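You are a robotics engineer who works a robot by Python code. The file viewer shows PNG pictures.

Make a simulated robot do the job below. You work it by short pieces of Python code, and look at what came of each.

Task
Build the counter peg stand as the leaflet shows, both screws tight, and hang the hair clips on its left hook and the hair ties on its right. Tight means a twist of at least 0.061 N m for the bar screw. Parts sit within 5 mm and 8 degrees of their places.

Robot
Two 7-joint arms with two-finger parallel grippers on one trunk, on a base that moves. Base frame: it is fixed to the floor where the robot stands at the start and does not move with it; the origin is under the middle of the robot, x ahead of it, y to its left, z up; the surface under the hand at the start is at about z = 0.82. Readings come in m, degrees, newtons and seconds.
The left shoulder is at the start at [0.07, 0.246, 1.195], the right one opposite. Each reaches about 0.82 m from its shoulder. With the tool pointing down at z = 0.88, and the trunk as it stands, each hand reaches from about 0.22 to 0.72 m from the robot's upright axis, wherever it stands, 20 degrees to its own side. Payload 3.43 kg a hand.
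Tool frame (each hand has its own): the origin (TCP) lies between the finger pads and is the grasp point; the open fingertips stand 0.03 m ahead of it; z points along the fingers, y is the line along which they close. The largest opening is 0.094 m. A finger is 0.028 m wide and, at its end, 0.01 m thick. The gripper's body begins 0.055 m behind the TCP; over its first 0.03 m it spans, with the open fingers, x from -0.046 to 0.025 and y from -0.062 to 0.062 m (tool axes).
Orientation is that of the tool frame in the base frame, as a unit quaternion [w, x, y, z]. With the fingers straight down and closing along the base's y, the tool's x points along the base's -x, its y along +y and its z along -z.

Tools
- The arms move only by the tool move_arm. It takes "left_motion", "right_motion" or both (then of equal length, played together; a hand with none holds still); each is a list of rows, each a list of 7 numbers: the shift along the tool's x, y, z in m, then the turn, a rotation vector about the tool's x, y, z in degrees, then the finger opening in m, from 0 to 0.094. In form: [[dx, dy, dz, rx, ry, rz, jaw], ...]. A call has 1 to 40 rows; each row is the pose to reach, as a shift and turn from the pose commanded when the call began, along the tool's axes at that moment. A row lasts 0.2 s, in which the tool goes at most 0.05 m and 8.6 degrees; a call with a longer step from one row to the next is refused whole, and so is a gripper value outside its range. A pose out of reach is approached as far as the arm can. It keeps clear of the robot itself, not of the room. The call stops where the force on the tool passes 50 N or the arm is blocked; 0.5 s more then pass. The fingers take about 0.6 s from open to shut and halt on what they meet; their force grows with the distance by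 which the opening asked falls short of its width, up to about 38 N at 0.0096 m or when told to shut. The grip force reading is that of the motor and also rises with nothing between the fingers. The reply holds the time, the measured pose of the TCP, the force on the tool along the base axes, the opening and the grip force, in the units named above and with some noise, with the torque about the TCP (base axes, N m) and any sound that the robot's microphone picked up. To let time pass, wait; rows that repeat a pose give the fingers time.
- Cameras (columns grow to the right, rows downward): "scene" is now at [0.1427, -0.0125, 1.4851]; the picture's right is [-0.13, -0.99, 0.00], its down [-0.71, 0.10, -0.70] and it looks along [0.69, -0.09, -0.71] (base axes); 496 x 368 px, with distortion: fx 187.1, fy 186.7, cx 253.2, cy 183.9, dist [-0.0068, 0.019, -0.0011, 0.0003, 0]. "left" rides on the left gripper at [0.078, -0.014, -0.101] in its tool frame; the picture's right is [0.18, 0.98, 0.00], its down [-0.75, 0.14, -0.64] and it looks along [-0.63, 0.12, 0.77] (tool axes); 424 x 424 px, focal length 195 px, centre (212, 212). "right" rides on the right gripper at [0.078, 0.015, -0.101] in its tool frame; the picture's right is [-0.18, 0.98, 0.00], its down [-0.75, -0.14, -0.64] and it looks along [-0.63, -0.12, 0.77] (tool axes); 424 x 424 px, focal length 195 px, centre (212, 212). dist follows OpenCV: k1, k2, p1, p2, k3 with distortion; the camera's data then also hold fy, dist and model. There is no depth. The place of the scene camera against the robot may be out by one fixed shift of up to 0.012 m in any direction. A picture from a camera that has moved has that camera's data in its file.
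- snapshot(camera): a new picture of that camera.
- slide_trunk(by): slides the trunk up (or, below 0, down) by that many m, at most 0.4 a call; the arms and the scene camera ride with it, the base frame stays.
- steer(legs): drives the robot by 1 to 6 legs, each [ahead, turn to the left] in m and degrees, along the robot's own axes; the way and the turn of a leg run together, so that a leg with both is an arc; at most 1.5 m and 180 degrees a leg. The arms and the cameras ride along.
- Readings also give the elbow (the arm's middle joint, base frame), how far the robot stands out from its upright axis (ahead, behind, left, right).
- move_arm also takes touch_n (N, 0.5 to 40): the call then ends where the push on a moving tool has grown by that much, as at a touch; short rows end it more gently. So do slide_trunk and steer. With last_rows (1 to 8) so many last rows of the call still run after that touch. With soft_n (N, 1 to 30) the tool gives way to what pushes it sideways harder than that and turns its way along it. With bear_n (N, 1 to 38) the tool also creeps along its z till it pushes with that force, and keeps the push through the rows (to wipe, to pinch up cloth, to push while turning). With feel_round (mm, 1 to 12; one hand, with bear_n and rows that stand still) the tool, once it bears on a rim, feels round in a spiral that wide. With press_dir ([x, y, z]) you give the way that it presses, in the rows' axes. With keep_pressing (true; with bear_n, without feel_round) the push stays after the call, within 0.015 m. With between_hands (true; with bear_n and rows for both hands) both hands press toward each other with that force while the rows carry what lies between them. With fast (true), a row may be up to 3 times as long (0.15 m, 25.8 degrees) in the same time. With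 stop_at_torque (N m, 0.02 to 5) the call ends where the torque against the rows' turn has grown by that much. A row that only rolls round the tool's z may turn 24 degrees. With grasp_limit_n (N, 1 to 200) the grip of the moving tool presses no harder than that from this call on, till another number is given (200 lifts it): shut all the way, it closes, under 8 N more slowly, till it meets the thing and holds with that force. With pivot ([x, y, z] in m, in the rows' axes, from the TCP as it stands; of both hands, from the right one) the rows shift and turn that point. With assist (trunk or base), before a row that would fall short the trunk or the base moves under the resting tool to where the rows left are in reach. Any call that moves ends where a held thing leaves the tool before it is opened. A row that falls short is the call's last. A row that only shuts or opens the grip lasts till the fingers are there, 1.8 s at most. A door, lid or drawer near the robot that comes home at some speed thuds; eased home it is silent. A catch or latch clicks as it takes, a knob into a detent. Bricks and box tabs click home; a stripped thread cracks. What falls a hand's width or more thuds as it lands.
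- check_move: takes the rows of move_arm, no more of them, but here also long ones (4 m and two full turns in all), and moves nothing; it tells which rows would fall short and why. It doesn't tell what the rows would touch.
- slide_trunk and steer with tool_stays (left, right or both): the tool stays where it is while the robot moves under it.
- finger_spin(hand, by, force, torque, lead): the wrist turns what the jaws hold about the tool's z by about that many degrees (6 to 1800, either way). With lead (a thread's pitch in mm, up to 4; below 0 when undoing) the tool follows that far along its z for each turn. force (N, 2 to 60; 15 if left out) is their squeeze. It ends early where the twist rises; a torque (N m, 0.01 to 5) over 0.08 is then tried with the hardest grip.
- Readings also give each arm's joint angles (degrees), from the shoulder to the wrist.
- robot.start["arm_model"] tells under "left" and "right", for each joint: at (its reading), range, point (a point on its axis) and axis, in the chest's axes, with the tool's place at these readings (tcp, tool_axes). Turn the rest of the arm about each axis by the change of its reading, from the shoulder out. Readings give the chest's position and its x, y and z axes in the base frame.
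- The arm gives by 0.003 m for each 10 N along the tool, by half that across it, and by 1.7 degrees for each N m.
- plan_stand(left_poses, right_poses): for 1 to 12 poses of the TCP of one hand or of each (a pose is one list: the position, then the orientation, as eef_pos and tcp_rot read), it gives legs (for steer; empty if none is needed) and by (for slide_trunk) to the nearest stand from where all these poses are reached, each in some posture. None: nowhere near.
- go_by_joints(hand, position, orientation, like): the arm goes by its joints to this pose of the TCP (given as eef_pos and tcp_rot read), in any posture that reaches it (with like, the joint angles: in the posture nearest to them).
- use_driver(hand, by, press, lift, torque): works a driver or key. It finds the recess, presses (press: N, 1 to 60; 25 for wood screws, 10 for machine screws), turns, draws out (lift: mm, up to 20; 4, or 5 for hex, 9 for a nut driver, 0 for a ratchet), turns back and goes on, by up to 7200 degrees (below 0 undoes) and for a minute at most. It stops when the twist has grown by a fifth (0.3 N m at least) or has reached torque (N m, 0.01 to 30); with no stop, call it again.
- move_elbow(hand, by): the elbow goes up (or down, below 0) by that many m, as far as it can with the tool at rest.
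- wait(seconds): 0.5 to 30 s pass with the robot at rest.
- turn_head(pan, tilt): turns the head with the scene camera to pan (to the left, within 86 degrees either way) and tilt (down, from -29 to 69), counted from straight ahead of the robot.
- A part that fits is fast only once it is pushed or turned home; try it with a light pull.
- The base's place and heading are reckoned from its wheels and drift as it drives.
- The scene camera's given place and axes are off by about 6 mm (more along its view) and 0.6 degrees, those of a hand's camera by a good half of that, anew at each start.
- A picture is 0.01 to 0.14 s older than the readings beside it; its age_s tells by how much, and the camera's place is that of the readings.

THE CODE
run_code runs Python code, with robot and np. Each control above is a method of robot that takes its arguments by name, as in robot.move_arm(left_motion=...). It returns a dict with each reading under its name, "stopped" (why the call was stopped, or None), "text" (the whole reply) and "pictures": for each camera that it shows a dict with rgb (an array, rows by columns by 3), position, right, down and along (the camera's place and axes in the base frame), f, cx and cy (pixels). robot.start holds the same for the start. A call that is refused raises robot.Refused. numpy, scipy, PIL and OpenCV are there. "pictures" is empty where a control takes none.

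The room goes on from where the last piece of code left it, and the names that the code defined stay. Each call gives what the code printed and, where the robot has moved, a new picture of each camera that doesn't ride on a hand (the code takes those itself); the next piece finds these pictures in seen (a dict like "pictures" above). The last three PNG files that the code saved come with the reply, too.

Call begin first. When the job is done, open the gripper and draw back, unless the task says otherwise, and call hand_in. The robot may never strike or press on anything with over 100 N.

Request:
begin()

```text
The code runs in /workdir/runs/start0.
time: 0.0
left_eef_pos: [0.5032, 0.1887, 1.0985]
left_tcp_rot: [0.0, 0.001, 1.0, -0.001]
left_contact_force: [0.0, 0.1, 0.3]
left_moment: [-0.04, 0.05, 0.0]
left_width: 0.0943
left_gripper_force: 0.1
left_joint angles: [153.7, 11.4, 17.4, 100.3, -1.8, -68.9, 41.2]
left_elbow: [0.2216, 0.2974, 1.4395]
right_eef_pos: [0.3922, -0.1603, 1.1065]
right_tcp_rot: [0.0, -0.001, 1.0, 0.001]
right_contact_force: [0.9, 0.5, 0.1]
right_moment: [0.01, 0.02, -0.02]
right_width: 0.0941
right_gripper_force: 0.1
right_joint angles: [163.5, 27.4, 30.1, 123.8, -17.5, -70.9, 65.6]
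right_elbow: [0.1651, -0.3677, 1.4419]
trunk travel left (down, up): [-0.775, 0.065]
robot x, y, heading: [-0.0011, 0.0014, 0.4]
stands out: [0.563, 0.272, 0.359, 0.441]
chest position: [0.0004, 0.0007, 1.1954]
chest axes: [[1.0, 0.0, -0.0001], [0.0, 1.0, 0.0], [0.0001, 0.0, 1.0]]
head pan, tilt: [-7.7, 45.5]
at 0 s; pictures: scene
```

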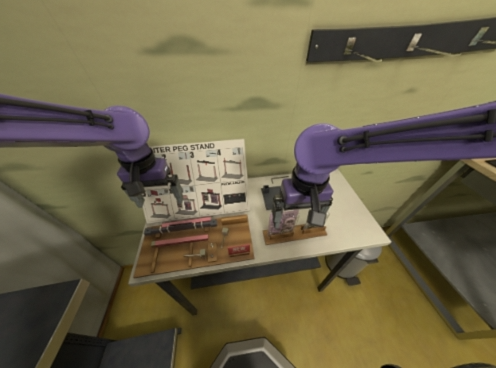

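```python
from PIL import Image
import cv2, json
print({k:v for k,v in robot.start.items() if k not in('pictures','text')})
def save(p,name,s=2):
    im=Image.fromarray(p['rgb']); im=im.resize((im.width*s,im.height*s),Image.LANCZOS); im.save(name)
for c in ['scene','left','right']:
    r=robot.snapshot(camera=c)
    p=r['pictures'][c]
    print({k:v for k,v in p.items() if k!='rgb'})
    save(p,c+'.png',3 if c=='scene' else 2)
```

```text
{'stopped': None, 'time': 0.0, 'left_eef_pos': [0.5032, 0.1887, 1.0985], 'left_tcp_rot': [0.0, 0.001, 1.0, -0.001], 'left_contact_force': [0.0, 0.1, 0.3], 'left_moment': [-0.04, 0.05, 0.0], 'left_width': 0.0943, 'left_gripper_force': 0.1, 'left_joint angles': [153.7, 11.4, 17.4, 100.3, -1.8, -68.9, 41.2], 'left_elbow': [0.2216, 0.2974, 1.4395], 'right_eef_pos': [0.3922, -0.1603, 1.1065], 'right_tcp_rot': [0.0, -0.001, 1.0, 0.001], 'right_contact_force': [0.9, 0.5, 0.1], 'right_moment': [0.01, 0.02, -0.02], 'right_width': 0.0941, 'right_gripper_force': 0.1, 'right_joint angles': [163.5, 27.4, 30.1, 123.8, -17.5, -70.9, 65.6], 'right_elbow': [0.1651, -0.3677, 1.4419], 'trunk travel left (down, up)': [-0.775, 0.065], 'robot x, y, heading': [-0.0011, 0.0014, 0.4], 'stands out': [0.563, 0.272, 0.359, 0.441], 'chest position': [0.0004, 0.0007, 1.1954], 'chest axes': [[1.0, 0.0, -0.0001], [0.0, 1.0, 0.0], [0.0001, 0.0, 1.0]], 'head pan, tilt': [-7.7, 45.5], 'arm_model': {'left': {'at': [153.75, 11.45, 17.41, 100.31, -1.81, -68.87, 41.21], 'range': [[-66.0, 170.0], [-23.0, 147.0], [-147.0, 147.0], [2.0, 144.0], [-164.0, 164.0], [-164.0, 164.0], [-172.0, 172.0]], 'point': [[0.0698, 0.1771, 0.0001], [0.0698, 0.2463, 0.0001], [0.1075, 0.2635, 0.0764], [0.2215, 0.2951, 0.2437], [0.3234, 0.2646, 0.2117], [0.5032, 0.1909, 0.0934], [0.5032, 0.1909, 0.0384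]], 'axis': [[0.0, -1.0, 0.0], [-0.8969, 0.0, 0.4422], [-0.4334, -0.1985, -0.8791], [0.1846, 0.9352, -0.3022], [-0.7903, 0.324, 0.52], [-0.571, -0.6513, 0.4998], [-0.0006, 0.0, 1.0]], 'slides': [False, False, False, False, False, False, False], 'tcp': [0.5033, 0.1909, -0.0966], 'tool_axes': [[-1.0, 0.0004, -0.0006], [0.0004, 1.0, 0.0], [0.0006, 0.0, -1.0]]}, 'right': {'at': [163.48, 27.41, 30.13, 123.84, -17.5, -70.9, 65.61], 'range': [[-66.0, 170.0], [-23.0, 147.0], [-147.0, 147.0], [2.0, 144.0], [-164.0, 164.0], [-164.0, 164.0], [-172.0, 172.0]], 'point': [[0.0698, -0.1771, 0.0001], [0.0698, -0.2463, 0.0001], [0.0918, -0.2862, 0.074], [0.1695, -0.3663, 0.2458], [0.255, -0.3033, 0.2135], [0.3921, -0.1608, 0.1011], [0.3921, -0.1607, 0.0461]], 'axis': [[0.0, -1.0, 0.0], [0.9588, 0.0, -0.2842], [0.2523, -0.4603, 0.8511], [-0.368, 0.7678, 0.5244], [0.6028, 0.6264, -0.4942], [0.7898, -0.3557, -0.4997], [0.0011, 0.0011, -1.0]], 'slides': [False, False, False, False, False, False, False], 'tcp': [0.3923, -0.1606, -0.0889], 'tool_axes': [[-1.0, -0.0017, -0.0011], [-0.0017, 1.0, 0.0011], [0.0011, 0.0011, -1.0]]}}}
{'position': array([ 0.1427, -0.0125,  1.4851]), 'right': array([-0.1336, -0.991 ,  0.    ]), 'down': array([-0.7071,  0.0954, -0.7006]), 'along': array([ 0.6943, -0.0936, -0.7135]), 'f': 187.1, 'cx': 253.2, 'cy': 183.9, 'fy': 186.7, 'dist': array([-0.0068,  0.019 , -0.0011,  0.0003,  0.    ]), 'model': 'radial', 'age_s': 0.081}
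{'position': array([0.4262, 0.1768, 1.199 ]), 'right': array([-1.820e-01,  9.833e-01,  3.000e-04]), 'down': array([0.7534, 0.1392, 0.6426]), 'along': array([ 0.6319,  0.1172, -0.7663]), 'f': 195.4, 'cx': 212.0, 'cy': 212.0, 'age_s': 0.069}
{'position': array([ 0.3145, -0.1455,  1.2061]), 'right': array([0.1837, 0.983 , 0.0014]), 'down': array([ 0.7523, -0.1415,  0.6435]), 'along': array([ 0.6328, -0.1171, -0.7654]), 'f': 195.4, 'cx': 212.0, 'cy': 212.0, 'age_s': 0.078}
at 0 s; pictures: scene.png, left.png, right.png
```

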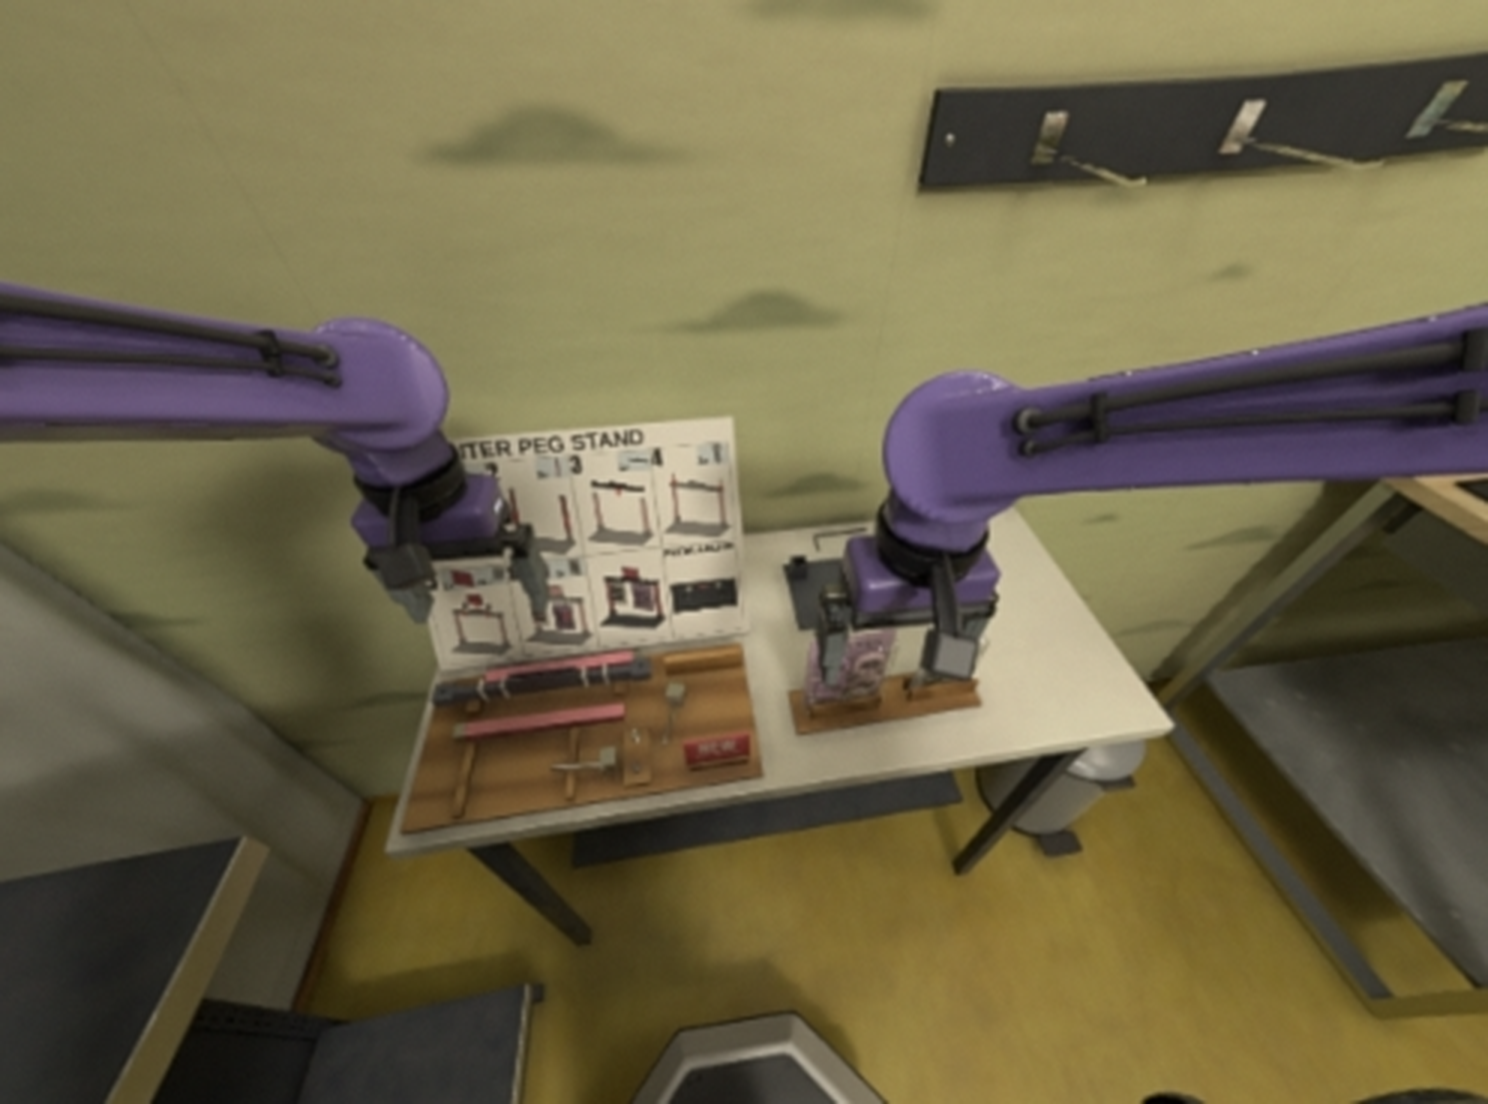

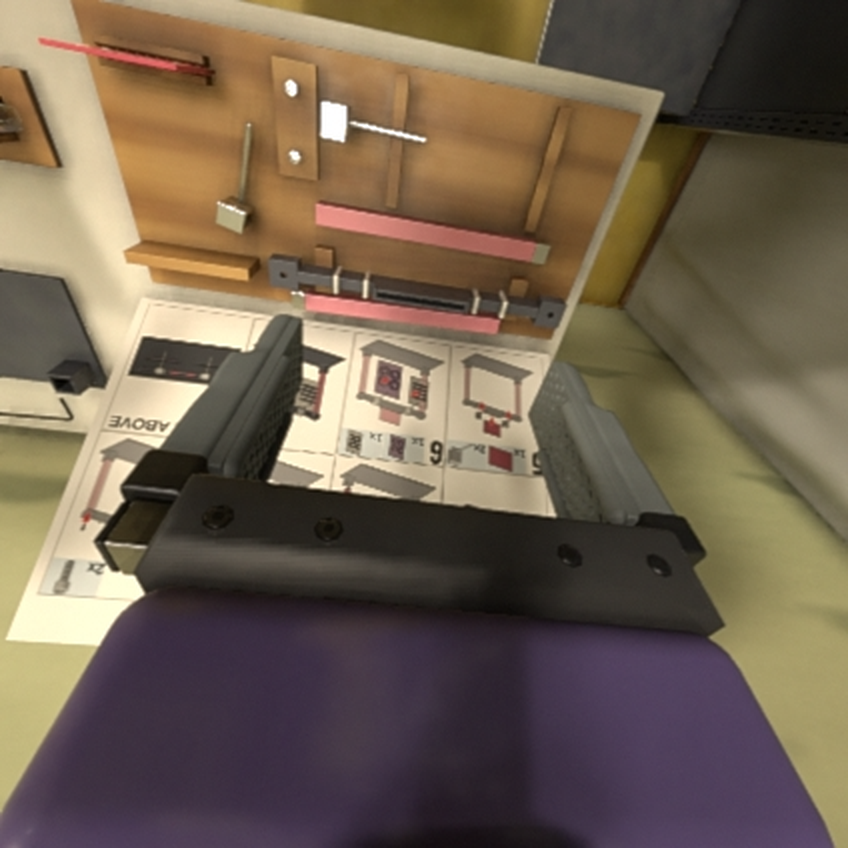

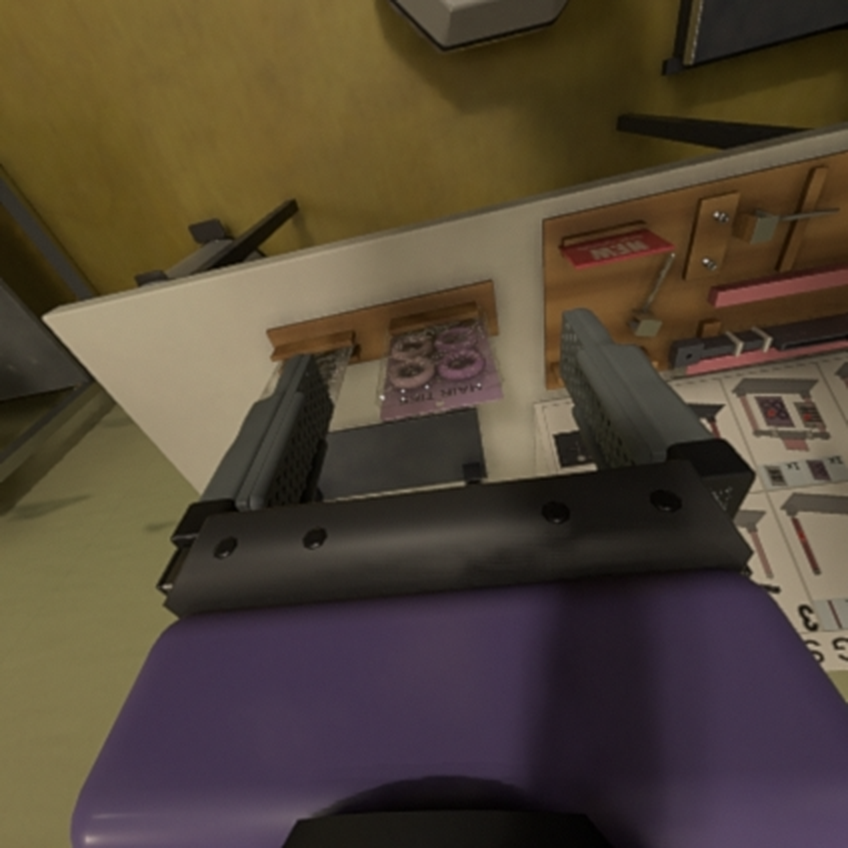

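```python
lib = r'''
import numpy as np, cv2
from PIL import Image, ImageDraw
from scipy.spatial.transform import Rotation as Rot, Slerp
np.set_printoptions(precision=4,suppress=True,linewidth=160)
def q2R(q): return Rot.from_quat([q[1],q[2],q[3],q[0]]).as_matrix()
def R2q(R):
    q=Rot.from_matrix(R).as_quat(); return [float(q[3]),float(q[0]),float(q[1]),float(q[2])]
def rv(v): return Rot.from_rotvec(np.radians(np.array(v,float))).as_matrix()
def Rx(a): return rv([a,0,0])
def Ry(a): return rv([0,a,0])
def Rz(a): return rv([0,0,a])
DOWN=np.diag([-1.,1,-1])
def unit(v): v=np.array(v,float); return v/np.linalg.norm(v)
def ray(p,u,v):
    if 'dist' in p and p.get('dist') is not None:
        K=np.array([[p['f'],0,p['cx']],[0,p.get('fy',p['f']),p['cy']],[0,0,1]])
        x,y=cv2.undistortPoints(np.array([[[u,v]]],float),K,np.array(p['dist'],float))[0,0]
    else:
        x=(u-p['cx'])/p['f']; y=(v-p['cy'])/p['f']
    return np.array(p['position'],float), unit(np.array(p['along'])+x*np.array(p['right'])+y*np.array(p['down']))
def onz(p,u,v,z):
    o,d=ray(p,u,v); return o+d*(z-o[2])/d[2]
def onplane(p,u,v,P,n):
    o,d=ray(p,u,v); n=np.array(n,float); return o+d*((np.array(P)-o)@n)/(d@n)
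def proj(p,X):
    d=np.array(X,float)-p['position']; x=d@p['right']/(d@p['along']); y=d@p['down']/(d@p['along'])
    if 'dist' in p and p.get('dist') is not None:
        k1,k2,p1,p2,k3=p['dist']; r2=x*x+y*y; k=1+k1*r2+k2*r2*r2+k3*r2**3
        x,y=x*k+2*p1*x*y+p2*(r2+2*x*x), y*k+p1*(r2+2*y*y)+2*p2*x*y
    return np.array([p['cx']+p['f']*x,p['cy']+p.get('fy',p['f'])*y])
def tri(obs):
    A=np.zeros((3,3));b=np.zeros(3);rs=[]
    for p,u,v in obs:
        o,d=ray(p,u,v); M=np.eye(3)-np.outer(d,d); A+=M;b+=M@o; rs.append((o,M))
    X=np.linalg.solve(A,b)
    return X,[round(float(np.linalg.norm(M@(X-o))*1000),2) for o,M in rs]
def flip(p):
    q=dict(p); q['rgb']=np.ascontiguousarray(p['rgb'][::-1,::-1]); H,W=p['rgb'].shape[:2]
    q['right']=-np.array(p['right']); q['down']=-np.array(p['down']); q['cx']=W-1-p['cx']; q['cy']=H-1-p['cy']; return q
def show(p,name,box=None,s=None,pts=None,grid=True,gain=1.0,gamma=1.0):
    a=p['rgb']; H,W=a.shape[:2]
    if gain!=1 or gamma!=1: a=np.clip(255*((a/255.*gain)**gamma),0,255).astype(np.uint8)
    if box is None: box=(0,0,W,H)
    x0,y0,x1,y1=[int(round(b)) for b in box]
    if s is None: s=max(1,int(1100/max(x1-x0,y1-y0)))
    im=Image.fromarray(a).crop((x0,y0,x1,y1)).resize(((x1-x0)*s,(y1-y0)*s),Image.BICUBIC)
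    d=ImageDraw.Draw(im)
    if grid:
        st=50 if s<=3 else (20 if s<=6 else 10)
        for x in range((x0//st+1)*st,x1,st):
            X=(x-x0+.5)*s; d.line([X,0,X,8],fill=(0,255,255)); d.text((X+2,8),str(x),fill=(0,255,255))
            for y in range((y0//st+1)*st,y1,st):
                Y=(y-y0+.5)*s; d.ellipse([X-1,Y-1,X+1,Y+1],fill=(0,255,255))
        for y in range((y0//st+1)*st,y1,st):
            Y=(y-y0+.5)*s; d.line([0,Y,8,Y],fill=(0,255,255)); d.text((10,Y-5),str(y),fill=(0,255,255))
    if pts is not None:
        for P in pts:
            u,v=proj(p,P) if len(P)==3 else P
            X=(u-x0+.5)*s;Y=(v-y0+.5)*s
            d.line([X-5,Y,X+5,Y],fill=(0,255,0)); d.line([X,Y-5,X,Y+5],fill=(0,255,0))
    im.save(name)
'''
open('lib.py','w').write(lib); exec(lib)
S0=robot.snapshot(camera='scene')['pictures']['scene']
L0=robot.snapshot(camera='left')['pictures']['left']
R0=robot.snapshot(camera='right')['pictures']['right']
for n,(u,v) in dict(tFL=(388,850),tFR=(1170,728),tBR=(1015,512),trayFL=(402,832),trayFR=(762,776),trayBR=(742,648),leafBL=(440,668),leafBR=(748,632),plateBL=(784,565),plateFL=(800,630),key=(820,540)).items():
    print(n,onz(S0,u/3,v/3,0.82))
print(tri([(S0,732/3,417/3),(L0,8/2,638/2)]))
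print(tri([(S0,748/3,632/3),(L0,143/2,298/2),(R0,534/2,402/2)]))
print(tri([(S0,388/3,850/3),(L0,662/2,92/2)]))
print(tri([(S0,1170/3,728/3),(R0,45/2,315/2)]))
```

```text
tFL [0.3917 0.3618 0.82  ]
tFR [ 0.4095 -0.5722  0.82  ]
tBR [ 0.8273 -0.5647  0.82  ]
trayFL [0.4088 0.3528 0.82  ]
trayFR [ 0.4169 -0.0523  0.82  ]
trayBR [ 0.6027 -0.0492  0.82  ]
leafBL [0.625  0.3675 0.82  ]
leafBR [ 0.6294 -0.061   0.82  ]
plateBL [ 0.7546 -0.1349  0.82  ]
plateFL [ 0.6228 -0.1368  0.82  ]
key [ 0.8038 -0.205   0.82  ]
(array([ 0.7777, -0.0632,  1.0842]), [3.11, 3.11])
(array([ 0.6234, -0.0638,  0.8259]), [3.51, 2.5, 3.69])
(array([0.3908, 0.3539, 0.8232]), [5.48, 5.48])
(array([ 0.4213, -0.5964,  0.7917]), [0.51, 0.51])
at 0 s; pictures: none, as the robot has not moved
```

```python
lib2 = r'''
ST={}
JAW={'left':0.094,'right':0.094}
def upd(r):
    for k,v in r.items():
        if k not in('pictures',): ST[k]=v
    return r
def pose(h):
    return np.array(ST[h+'_eef_pos'],float), q2R(ST[h+'_tcp_rot'])
def brief(h,r=None):
    p,R=pose(h)
    print(h,'p',p,'x',R[:,0].round(3),'z',R[:,2].round(3),'w',ST[h+'_width'],'gf',ST[h+'_gripper_force'],'F',ST[h+'_contact_force'],'M',ST[h+'_moment'],'stop:',ST.get('stopped'))
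def rows_to(h,way,step=0.03,ang=7.0,start=None):
    p0,R0=pose(h) if start is None else start
    rows=[];pc,Rc=p0,R0;jc=JAW[h]
    for w in way:
        p=pc if w[0] is None else np.array(w[0],float); R=Rc if len(w)<2 or w[1] is None else w[1]
        j=jc if len(w)<3 or w[2] is None else w[2]
        dr=Rot.from_matrix(Rc.T@R).as_rotvec()
        n=max(1,int(np.ceil(max(np.linalg.norm(p-pc)/step,np.degrees(np.linalg.norm(dr))/ang)-1e-6)))
        for i in range(1,n+1):
            t=i/n; pi=pc+(p-pc)*t; Ri=Rc@Rot.from_rotvec(dr*t).as_matrix()
            rows.append([float(x) for x in list(R0.T@(pi-p0))+list(np.degrees(Rot.from_matrix(R0.T@Ri).as_rotvec()))+[j]])
        pc,Rc,jc=p,R,j
    return rows
def chk(h,way,step=0.25,ang=30):
    rows=rows_to(h,way,step,ang)
    r=robot.check_move(**{h+'_motion':rows}); print(r['text']); return r
def mv(h,p=None,R=None,jaw=None,step=0.03,ang=7.0,quiet=False,**kw):
    return path(h,[(p,R,jaw)],step,ang,quiet,**kw)
def path(h,way,step=0.03,ang=7.0,quiet=False,**kw):
    rows=rows_to(h,way,step,ang)
    assert len(rows)<=40,len(rows)
    r=upd(robot.move_arm(**{h+'_motion':rows},**kw)); JAW[h]=rows[-1][6]
    ex=extra(r)
    if not quiet or r['stopped']: brief(h)
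    if ex: print('  >>',ex)
    return r
STD=('time','left_','right_','trunk travel','robot x','stands out','chest ','head pan')
def extra(r):
    return ' | '.join(l for l in r['text'].split('\n') if l.strip() and not l.startswith(STD))
def rel(h,d=(0,0,0),jaw=None,step=0.03,quiet=False,**kw):
    # shift in base axes from the commanded pose, no turn
    p,R=pose(h); d=np.array(d,float); j=JAW[h] if jaw is None else jaw
    n=max(1,int(np.ceil(np.linalg.norm(d)/step-1e-6)))
    rows=[[float(x) for x in list(R.T@d*i/n)+[0,0,0,j]] for i in range(1,n+1)]
    r=upd(robot.move_arm(**{h+'_motion':rows},**kw)); JAW[h]=j
    ex=extra(r)
    if not quiet or r['stopped']: brief(h)
    if ex: print('  >>',ex)
    return r
def grip(h,j,n=2,**kw):
    r=upd(robot.move_arm(**{h+'_motion':[[0,0,0,0,0,0,j]]*n},**kw)); JAW[h]=j; brief(h)
    ex=extra(r)
    if ex: print('  >>',ex)
    return r
PICS={}
def snap(c,name=None):
    r=robot.snapshot(camera=c); p=dict(r['pictures'][c])
    if c!='scene':
        p=flip(p); p['tcp']=pose(c)
    if name: PICS[name]=p
    return p
def wait(s=0.5):
    return upd(robot.wait(seconds=s))
'''
open('lib2.py','w').write(lib2); exec(lib2)
upd(robot.start)
Rl=Ry(-50)@DOWN
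chk('left',[((0.56,0.17,1.09),Rl)])
```

```text
every row is in reach
at 0 s; pictures: scene
```

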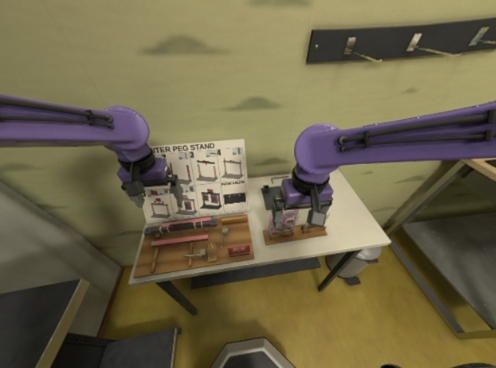

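```python
Rl=Ry(-48)@DOWN
mv('left',(0.60,0.17,1.13),Rl)
p=snap('left','lf0'); show(p,'a.png',grid=False)
mv('left',(0.675,0.26,1.095),Rl)
p=snap('left','lf1'); show(p,'b.png',box=(0,150,424,424),s=3,grid=False)
mv('left',(0.675,0.06,1.095),Rl)
p=snap('left','lf2'); show(p,'c.png',box=(0,150,424,424),s=3,grid=False)
```

```text
left p [0.6005 0.172  1.1294] x [-0.669 -0.005 -0.743] z [ 0.743  0.002 -0.669] w 0.0943 gf 0.1 F [-0.3, -0.6, 0.5] M [0.0, 0.0, 0.03] stop: None
  >> left joints allow a turn about the tool's z of: [270.0, -220.0]
left p [0.6757 0.2606 1.0954] x [-0.672  0.009 -0.741] z [ 0.741  0.    -0.672] w 0.0943 gf 0.1 F [-1.0, -0.3, -0.5] M [-0.01, -0.03, 0.01] stop: None
  >> left joints allow a turn about the tool's z of: [250.0, -240.0]
left p [0.6752 0.0592 1.0959] x [-0.667  0.001 -0.745] z [ 0.745  0.002 -0.667] w 0.0943 gf 0.1 F [-0.2, -0.4, 0.9] M [0.04, -0.01, -0.02] stop: None
  >> left joints allow a turn about the tool's z of: [270.0, -40.0]
at 6 s; pictures: scene, a.png, b.png, c.png
```

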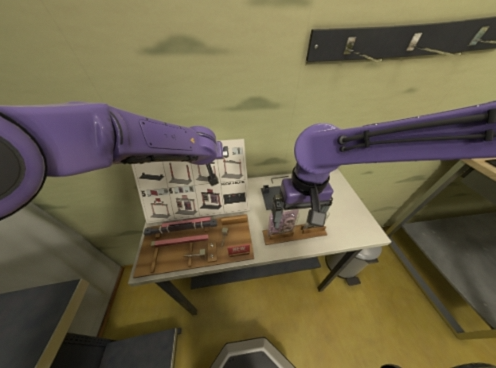

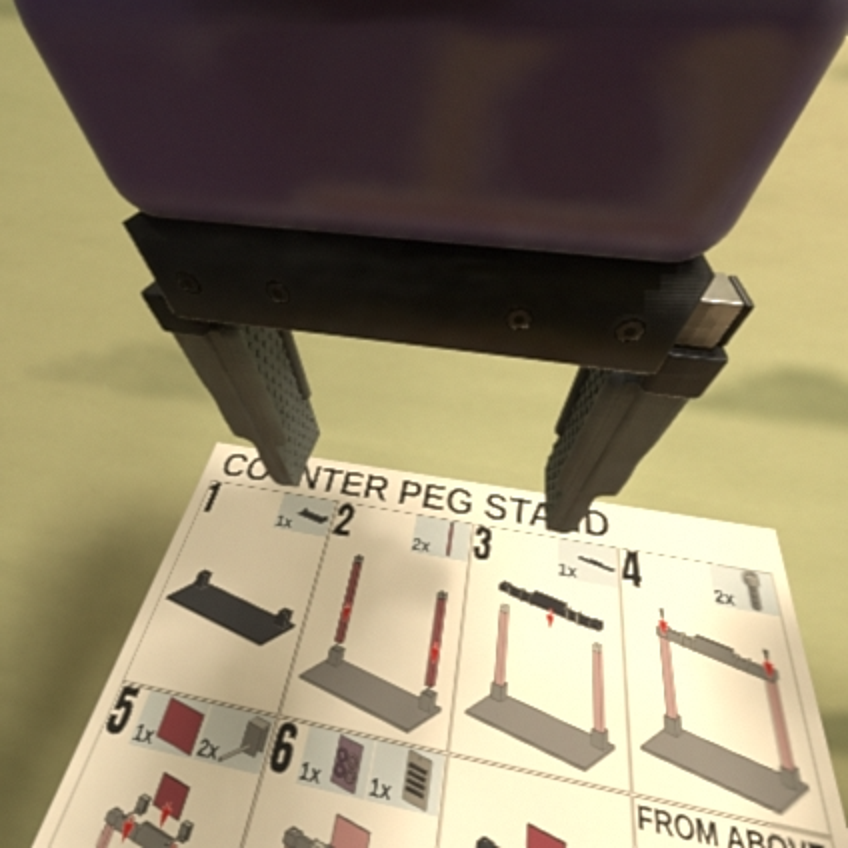

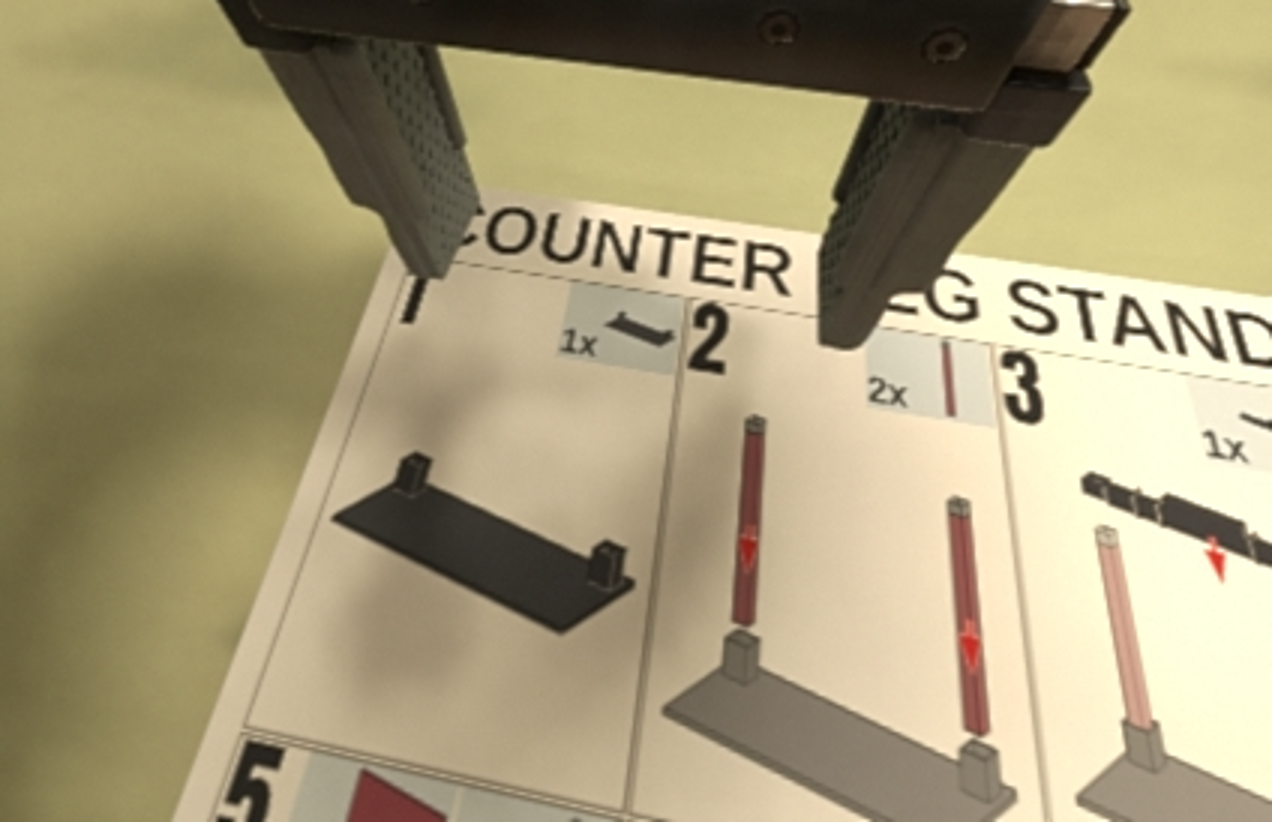

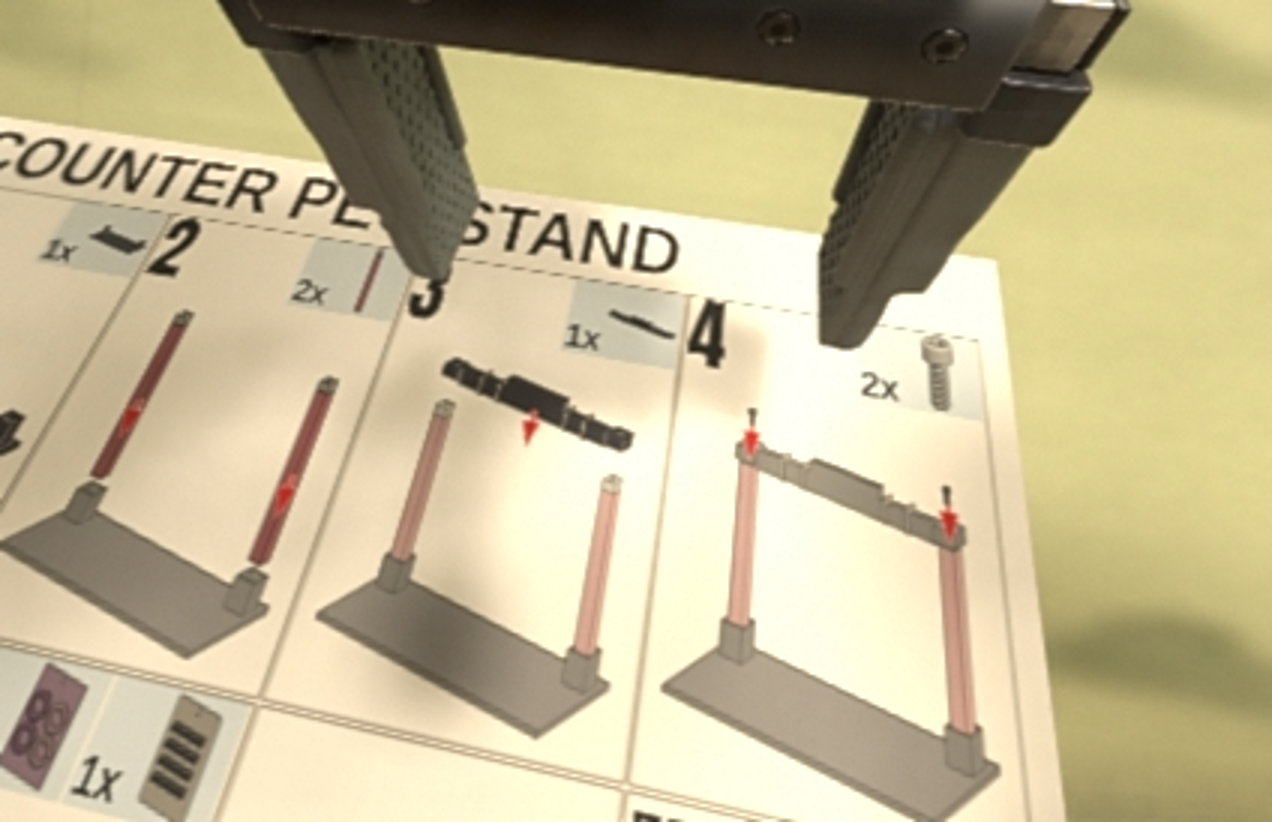

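```python
def rect(p,O,ex,ey,w,h,res):
    xs=np.arange(0,w,res); ys=np.arange(0,h,res)
    X=np.array(O)[None,None]+xs[None,:,None]*np.array(ex)+ys[:,None,None]*np.array(ey)
    d=X-p['position']; zz=d@p['along']; u=p['cx']+p['f']*(d@p['right'])/zz; v=p['cy']+p.get('fy',p['f'])*(d@p['down'])/zz
    return cv2.remap(p['rgb'],u.astype(np.float32),v.astype(np.float32),cv2.INTER_CUBIC)
mv('left',(0.615,0.05,0.992),Rl)
p=snap('left','lf3')
up=unit([0.7777-0.6234,0,1.0842-0.8259]); O=np.array([0.6234,0,0.8259])
Image.fromarray(rect(p,O+up*0.15+[0,0.165,0],[0,-1,0],-up,0.24,0.16,0.0002)).save('b.png')
mv('left',(0.615,0.255,0.992),Rl)
p=snap('left','lf4')
Image.fromarray(rect(p,O+up*0.15+[0,0.375,0],[0,-1,0],-up,0.24,0.16,0.0002)).save('a.png')
```

```text
left p [0.6154 0.05   0.9919] x [-0.668 -0.004 -0.744] z [ 0.744 -0.005 -0.668] w 0.0943 gf 0.1 F [0.3, 0.7, -0.1] M [-0.02, 0.01, 0.0] stop: None
  >> left joints allow a turn about the tool's z of: [30.0, -50.0]
left p [0.6143 0.2558 0.9916] x [-0.667  0.004 -0.745] z [ 0.745 -0.002 -0.667] w 0.0943 gf 0.1 F [0.2, 0.0, 0.5] M [-0.01, 0.0, 0.0] stop: None
  >> left joints allow a turn about the tool's z of: [340.0, -80.0]
at 10 s; pictures: scene, b.png, a.png
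```

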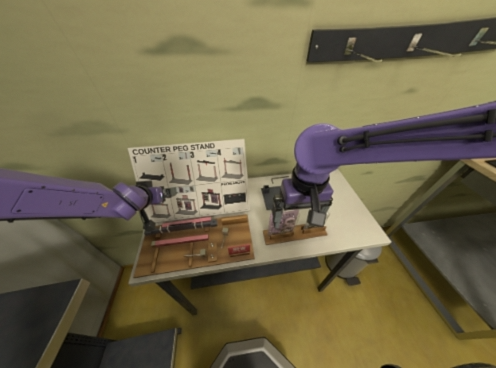

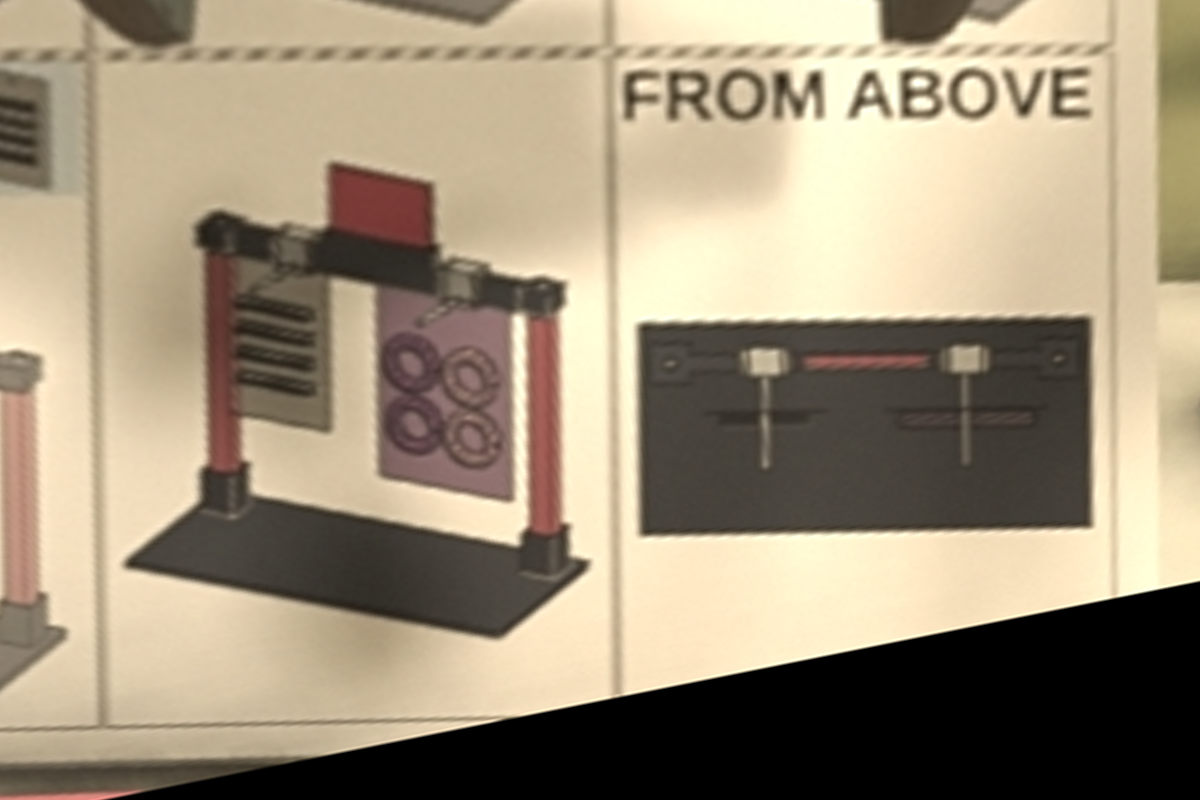

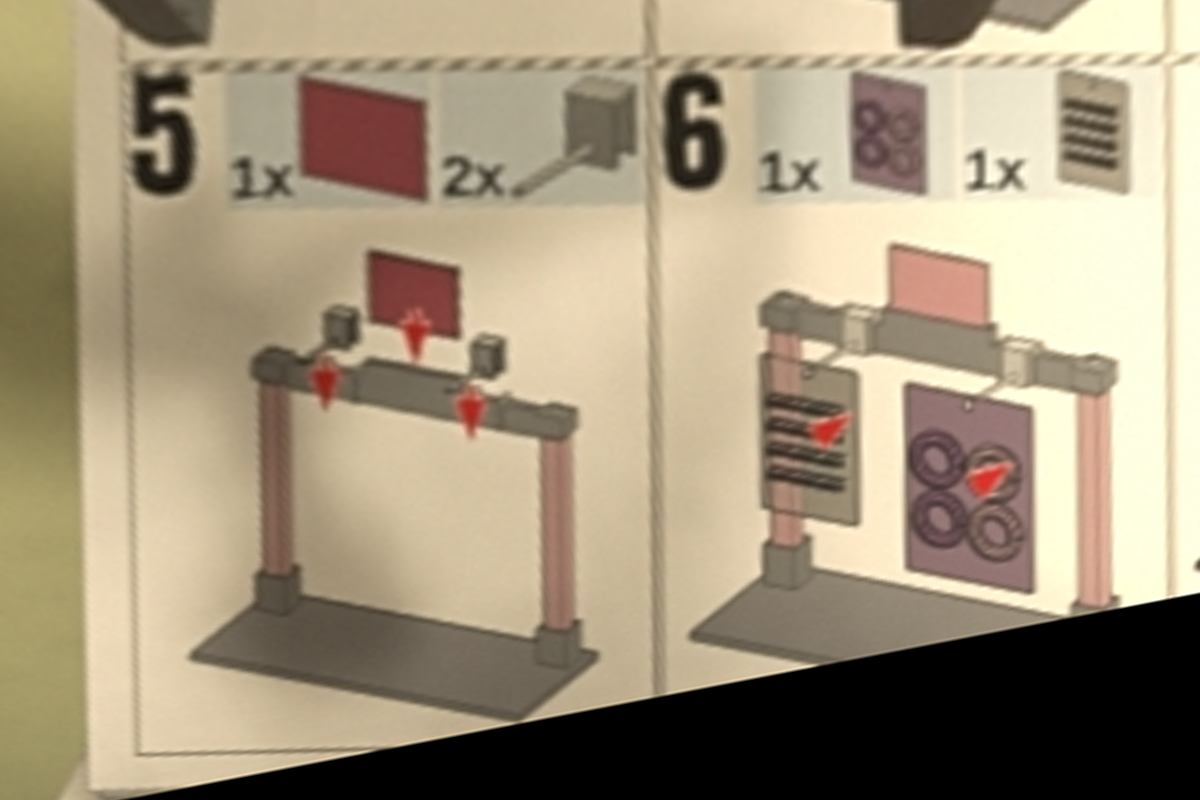

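```python
path('left',[((0.56,0.255,1.02),Ry(-25)@DOWN),((0.51,0.25,0.97),DOWN)])
p=snap('left','t1'); show(p,'a.png',box=(0,170,424,424),s=3)
mv('left',(0.51,0.14,0.97),DOWN)
p=snap('left','t2'); show(p,'b.png',box=(0,170,424,424),s=3)
mv('left',(0.51,0.03,0.97),DOWN)
p=snap('left','t3'); show(p,'c.png',box=(0,170,424,424),s=3)
```

```text
left p [0.5095 0.2477 0.9711] x [-1.    -0.006 -0.002] z [ 0.002  0.    -1.   ] w 0.0943 gf 0.0 F [-0.5, -0.6, 0.0] M [-0.01, 0.0, 0.0] stop: None
  >> left joints allow a turn about the tool's z of: [250.0, -180.0]
left p [0.5104 0.1414 0.9692] x [-1.  0.  0.] z [ 0.  0. -1.] w 0.0943 gf 0.0 F [-0.4, -0.7, 0.4] M [0.01, 0.0, 0.01] stop: None
  >> left joints allow a turn about the tool's z of: [260.0, -150.0]
left p [0.5089 0.0313 0.9716] x [-1.  0.  0.] z [ 0.     0.002 -1.   ] w 0.0943 gf 0.1 F [0.9, -0.2, 0.9] M [-0.02, -0.01, 0.0] stop: None
  >> left joints allow a turn about the tool's z of: [280.0, -100.0]
at 16 s; pictures: scene, a.png, b.png, c.png
```

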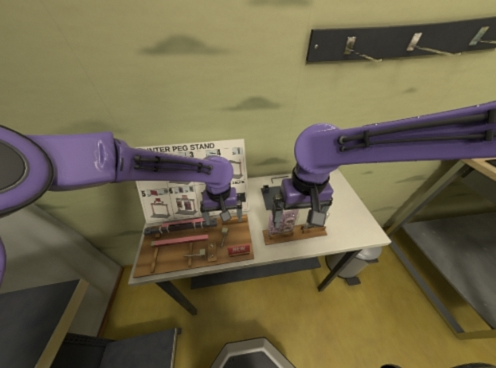

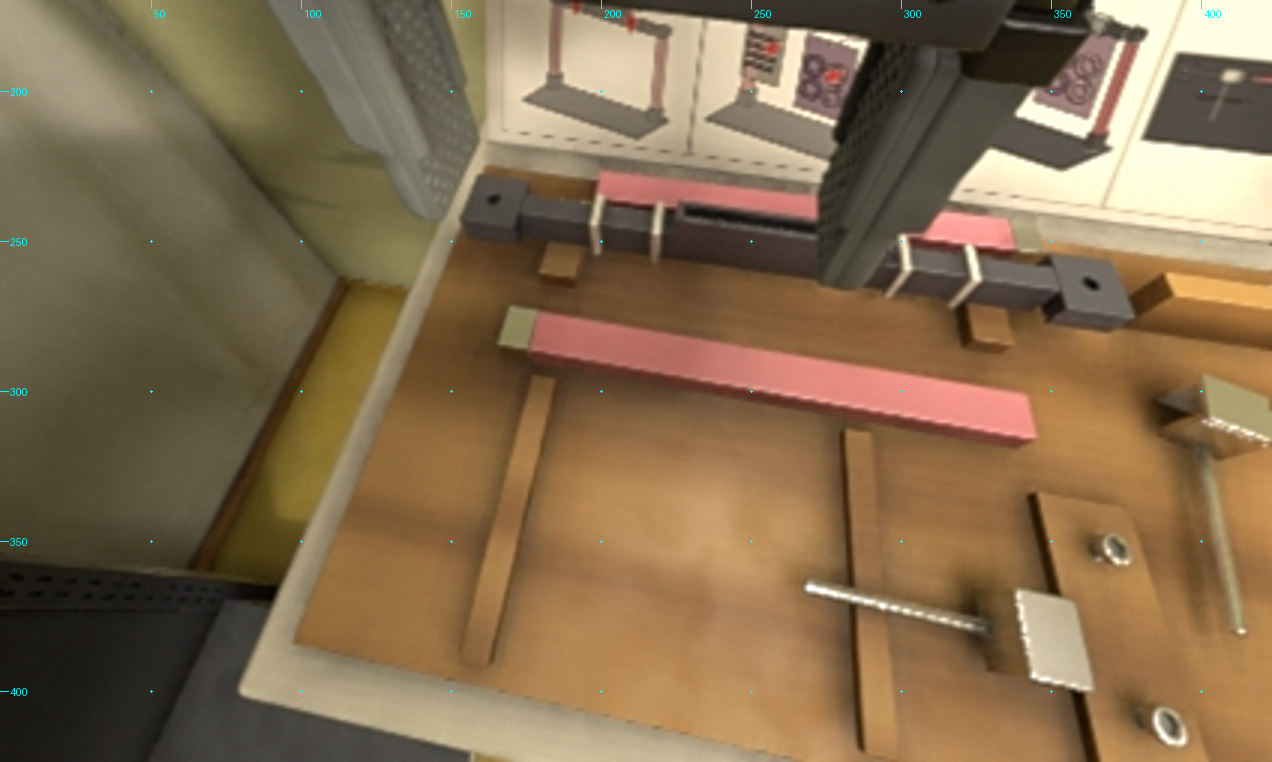

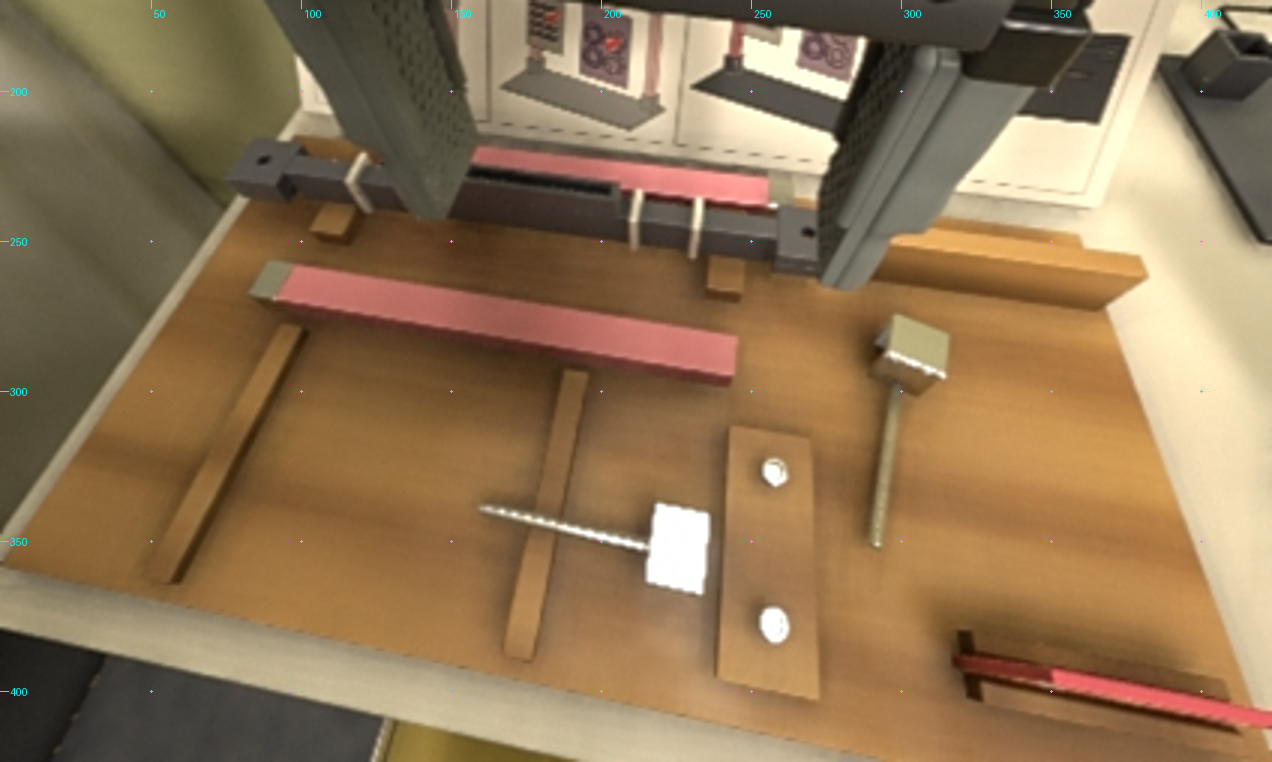

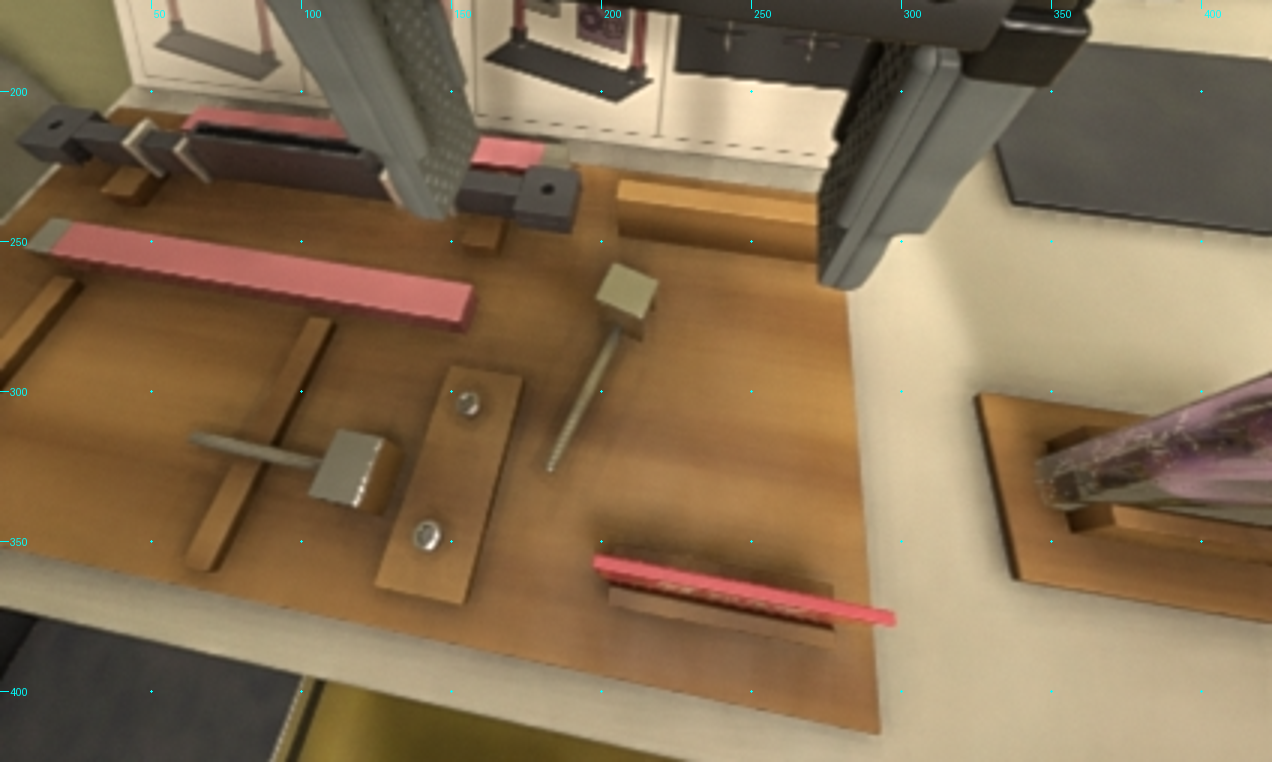

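```python
mv('left',(0.48,0.2,1.05),DOWN)
mv('right',(0.40,-0.25,1.05),Ry(-20)@DOWN)
p=snap('right','g1'); show(p,'a.png',box=(0,170,424,424),s=3,gain=1.4)
path('right',[((0.45,-0.27,1.08),DOWN),((0.66,-0.27,1.06),DOWN)])
p=snap('right','g2'); show(p,'b.png',box=(0,170,424,424),s=3,gain=1.4)
```

```text
left p [0.4807 0.1971 1.0481] x [-1.     0.002  0.008] z [-0.008  0.    -1.   ] w 0.0943 gf 0.0 F [0.0, 0.1, 1.3] M [-0.04, -0.03, 0.0] stop: None
  >> left joints allow a turn about the tool's z of: [300.0, -160.0]
right p [ 0.3997 -0.2492  1.0501] x [-0.941 -0.004 -0.339] z [ 0.339  0.003 -0.941] w 0.0941 gf 0.1 F [-0.4, 0.0, 0.2] M [-0.01, 0.0, 0.01] stop: None
  >> right joints allow a turn about the tool's z of: [90.0, -260.0]
right p [ 0.6596 -0.2734  1.0603] x [-1.     0.006 -0.002] z [ 0.002  0.002 -1.   ] w 0.0941 gf 0.1 F [-0.7, 0.1, 0.0] M [0.02, 0.01, 0.03] stop: None
  >> right joints allow a turn about the tool's z of: [150.0, -230.0]
at 22 s; pictures: scene, a.png, b.png
```

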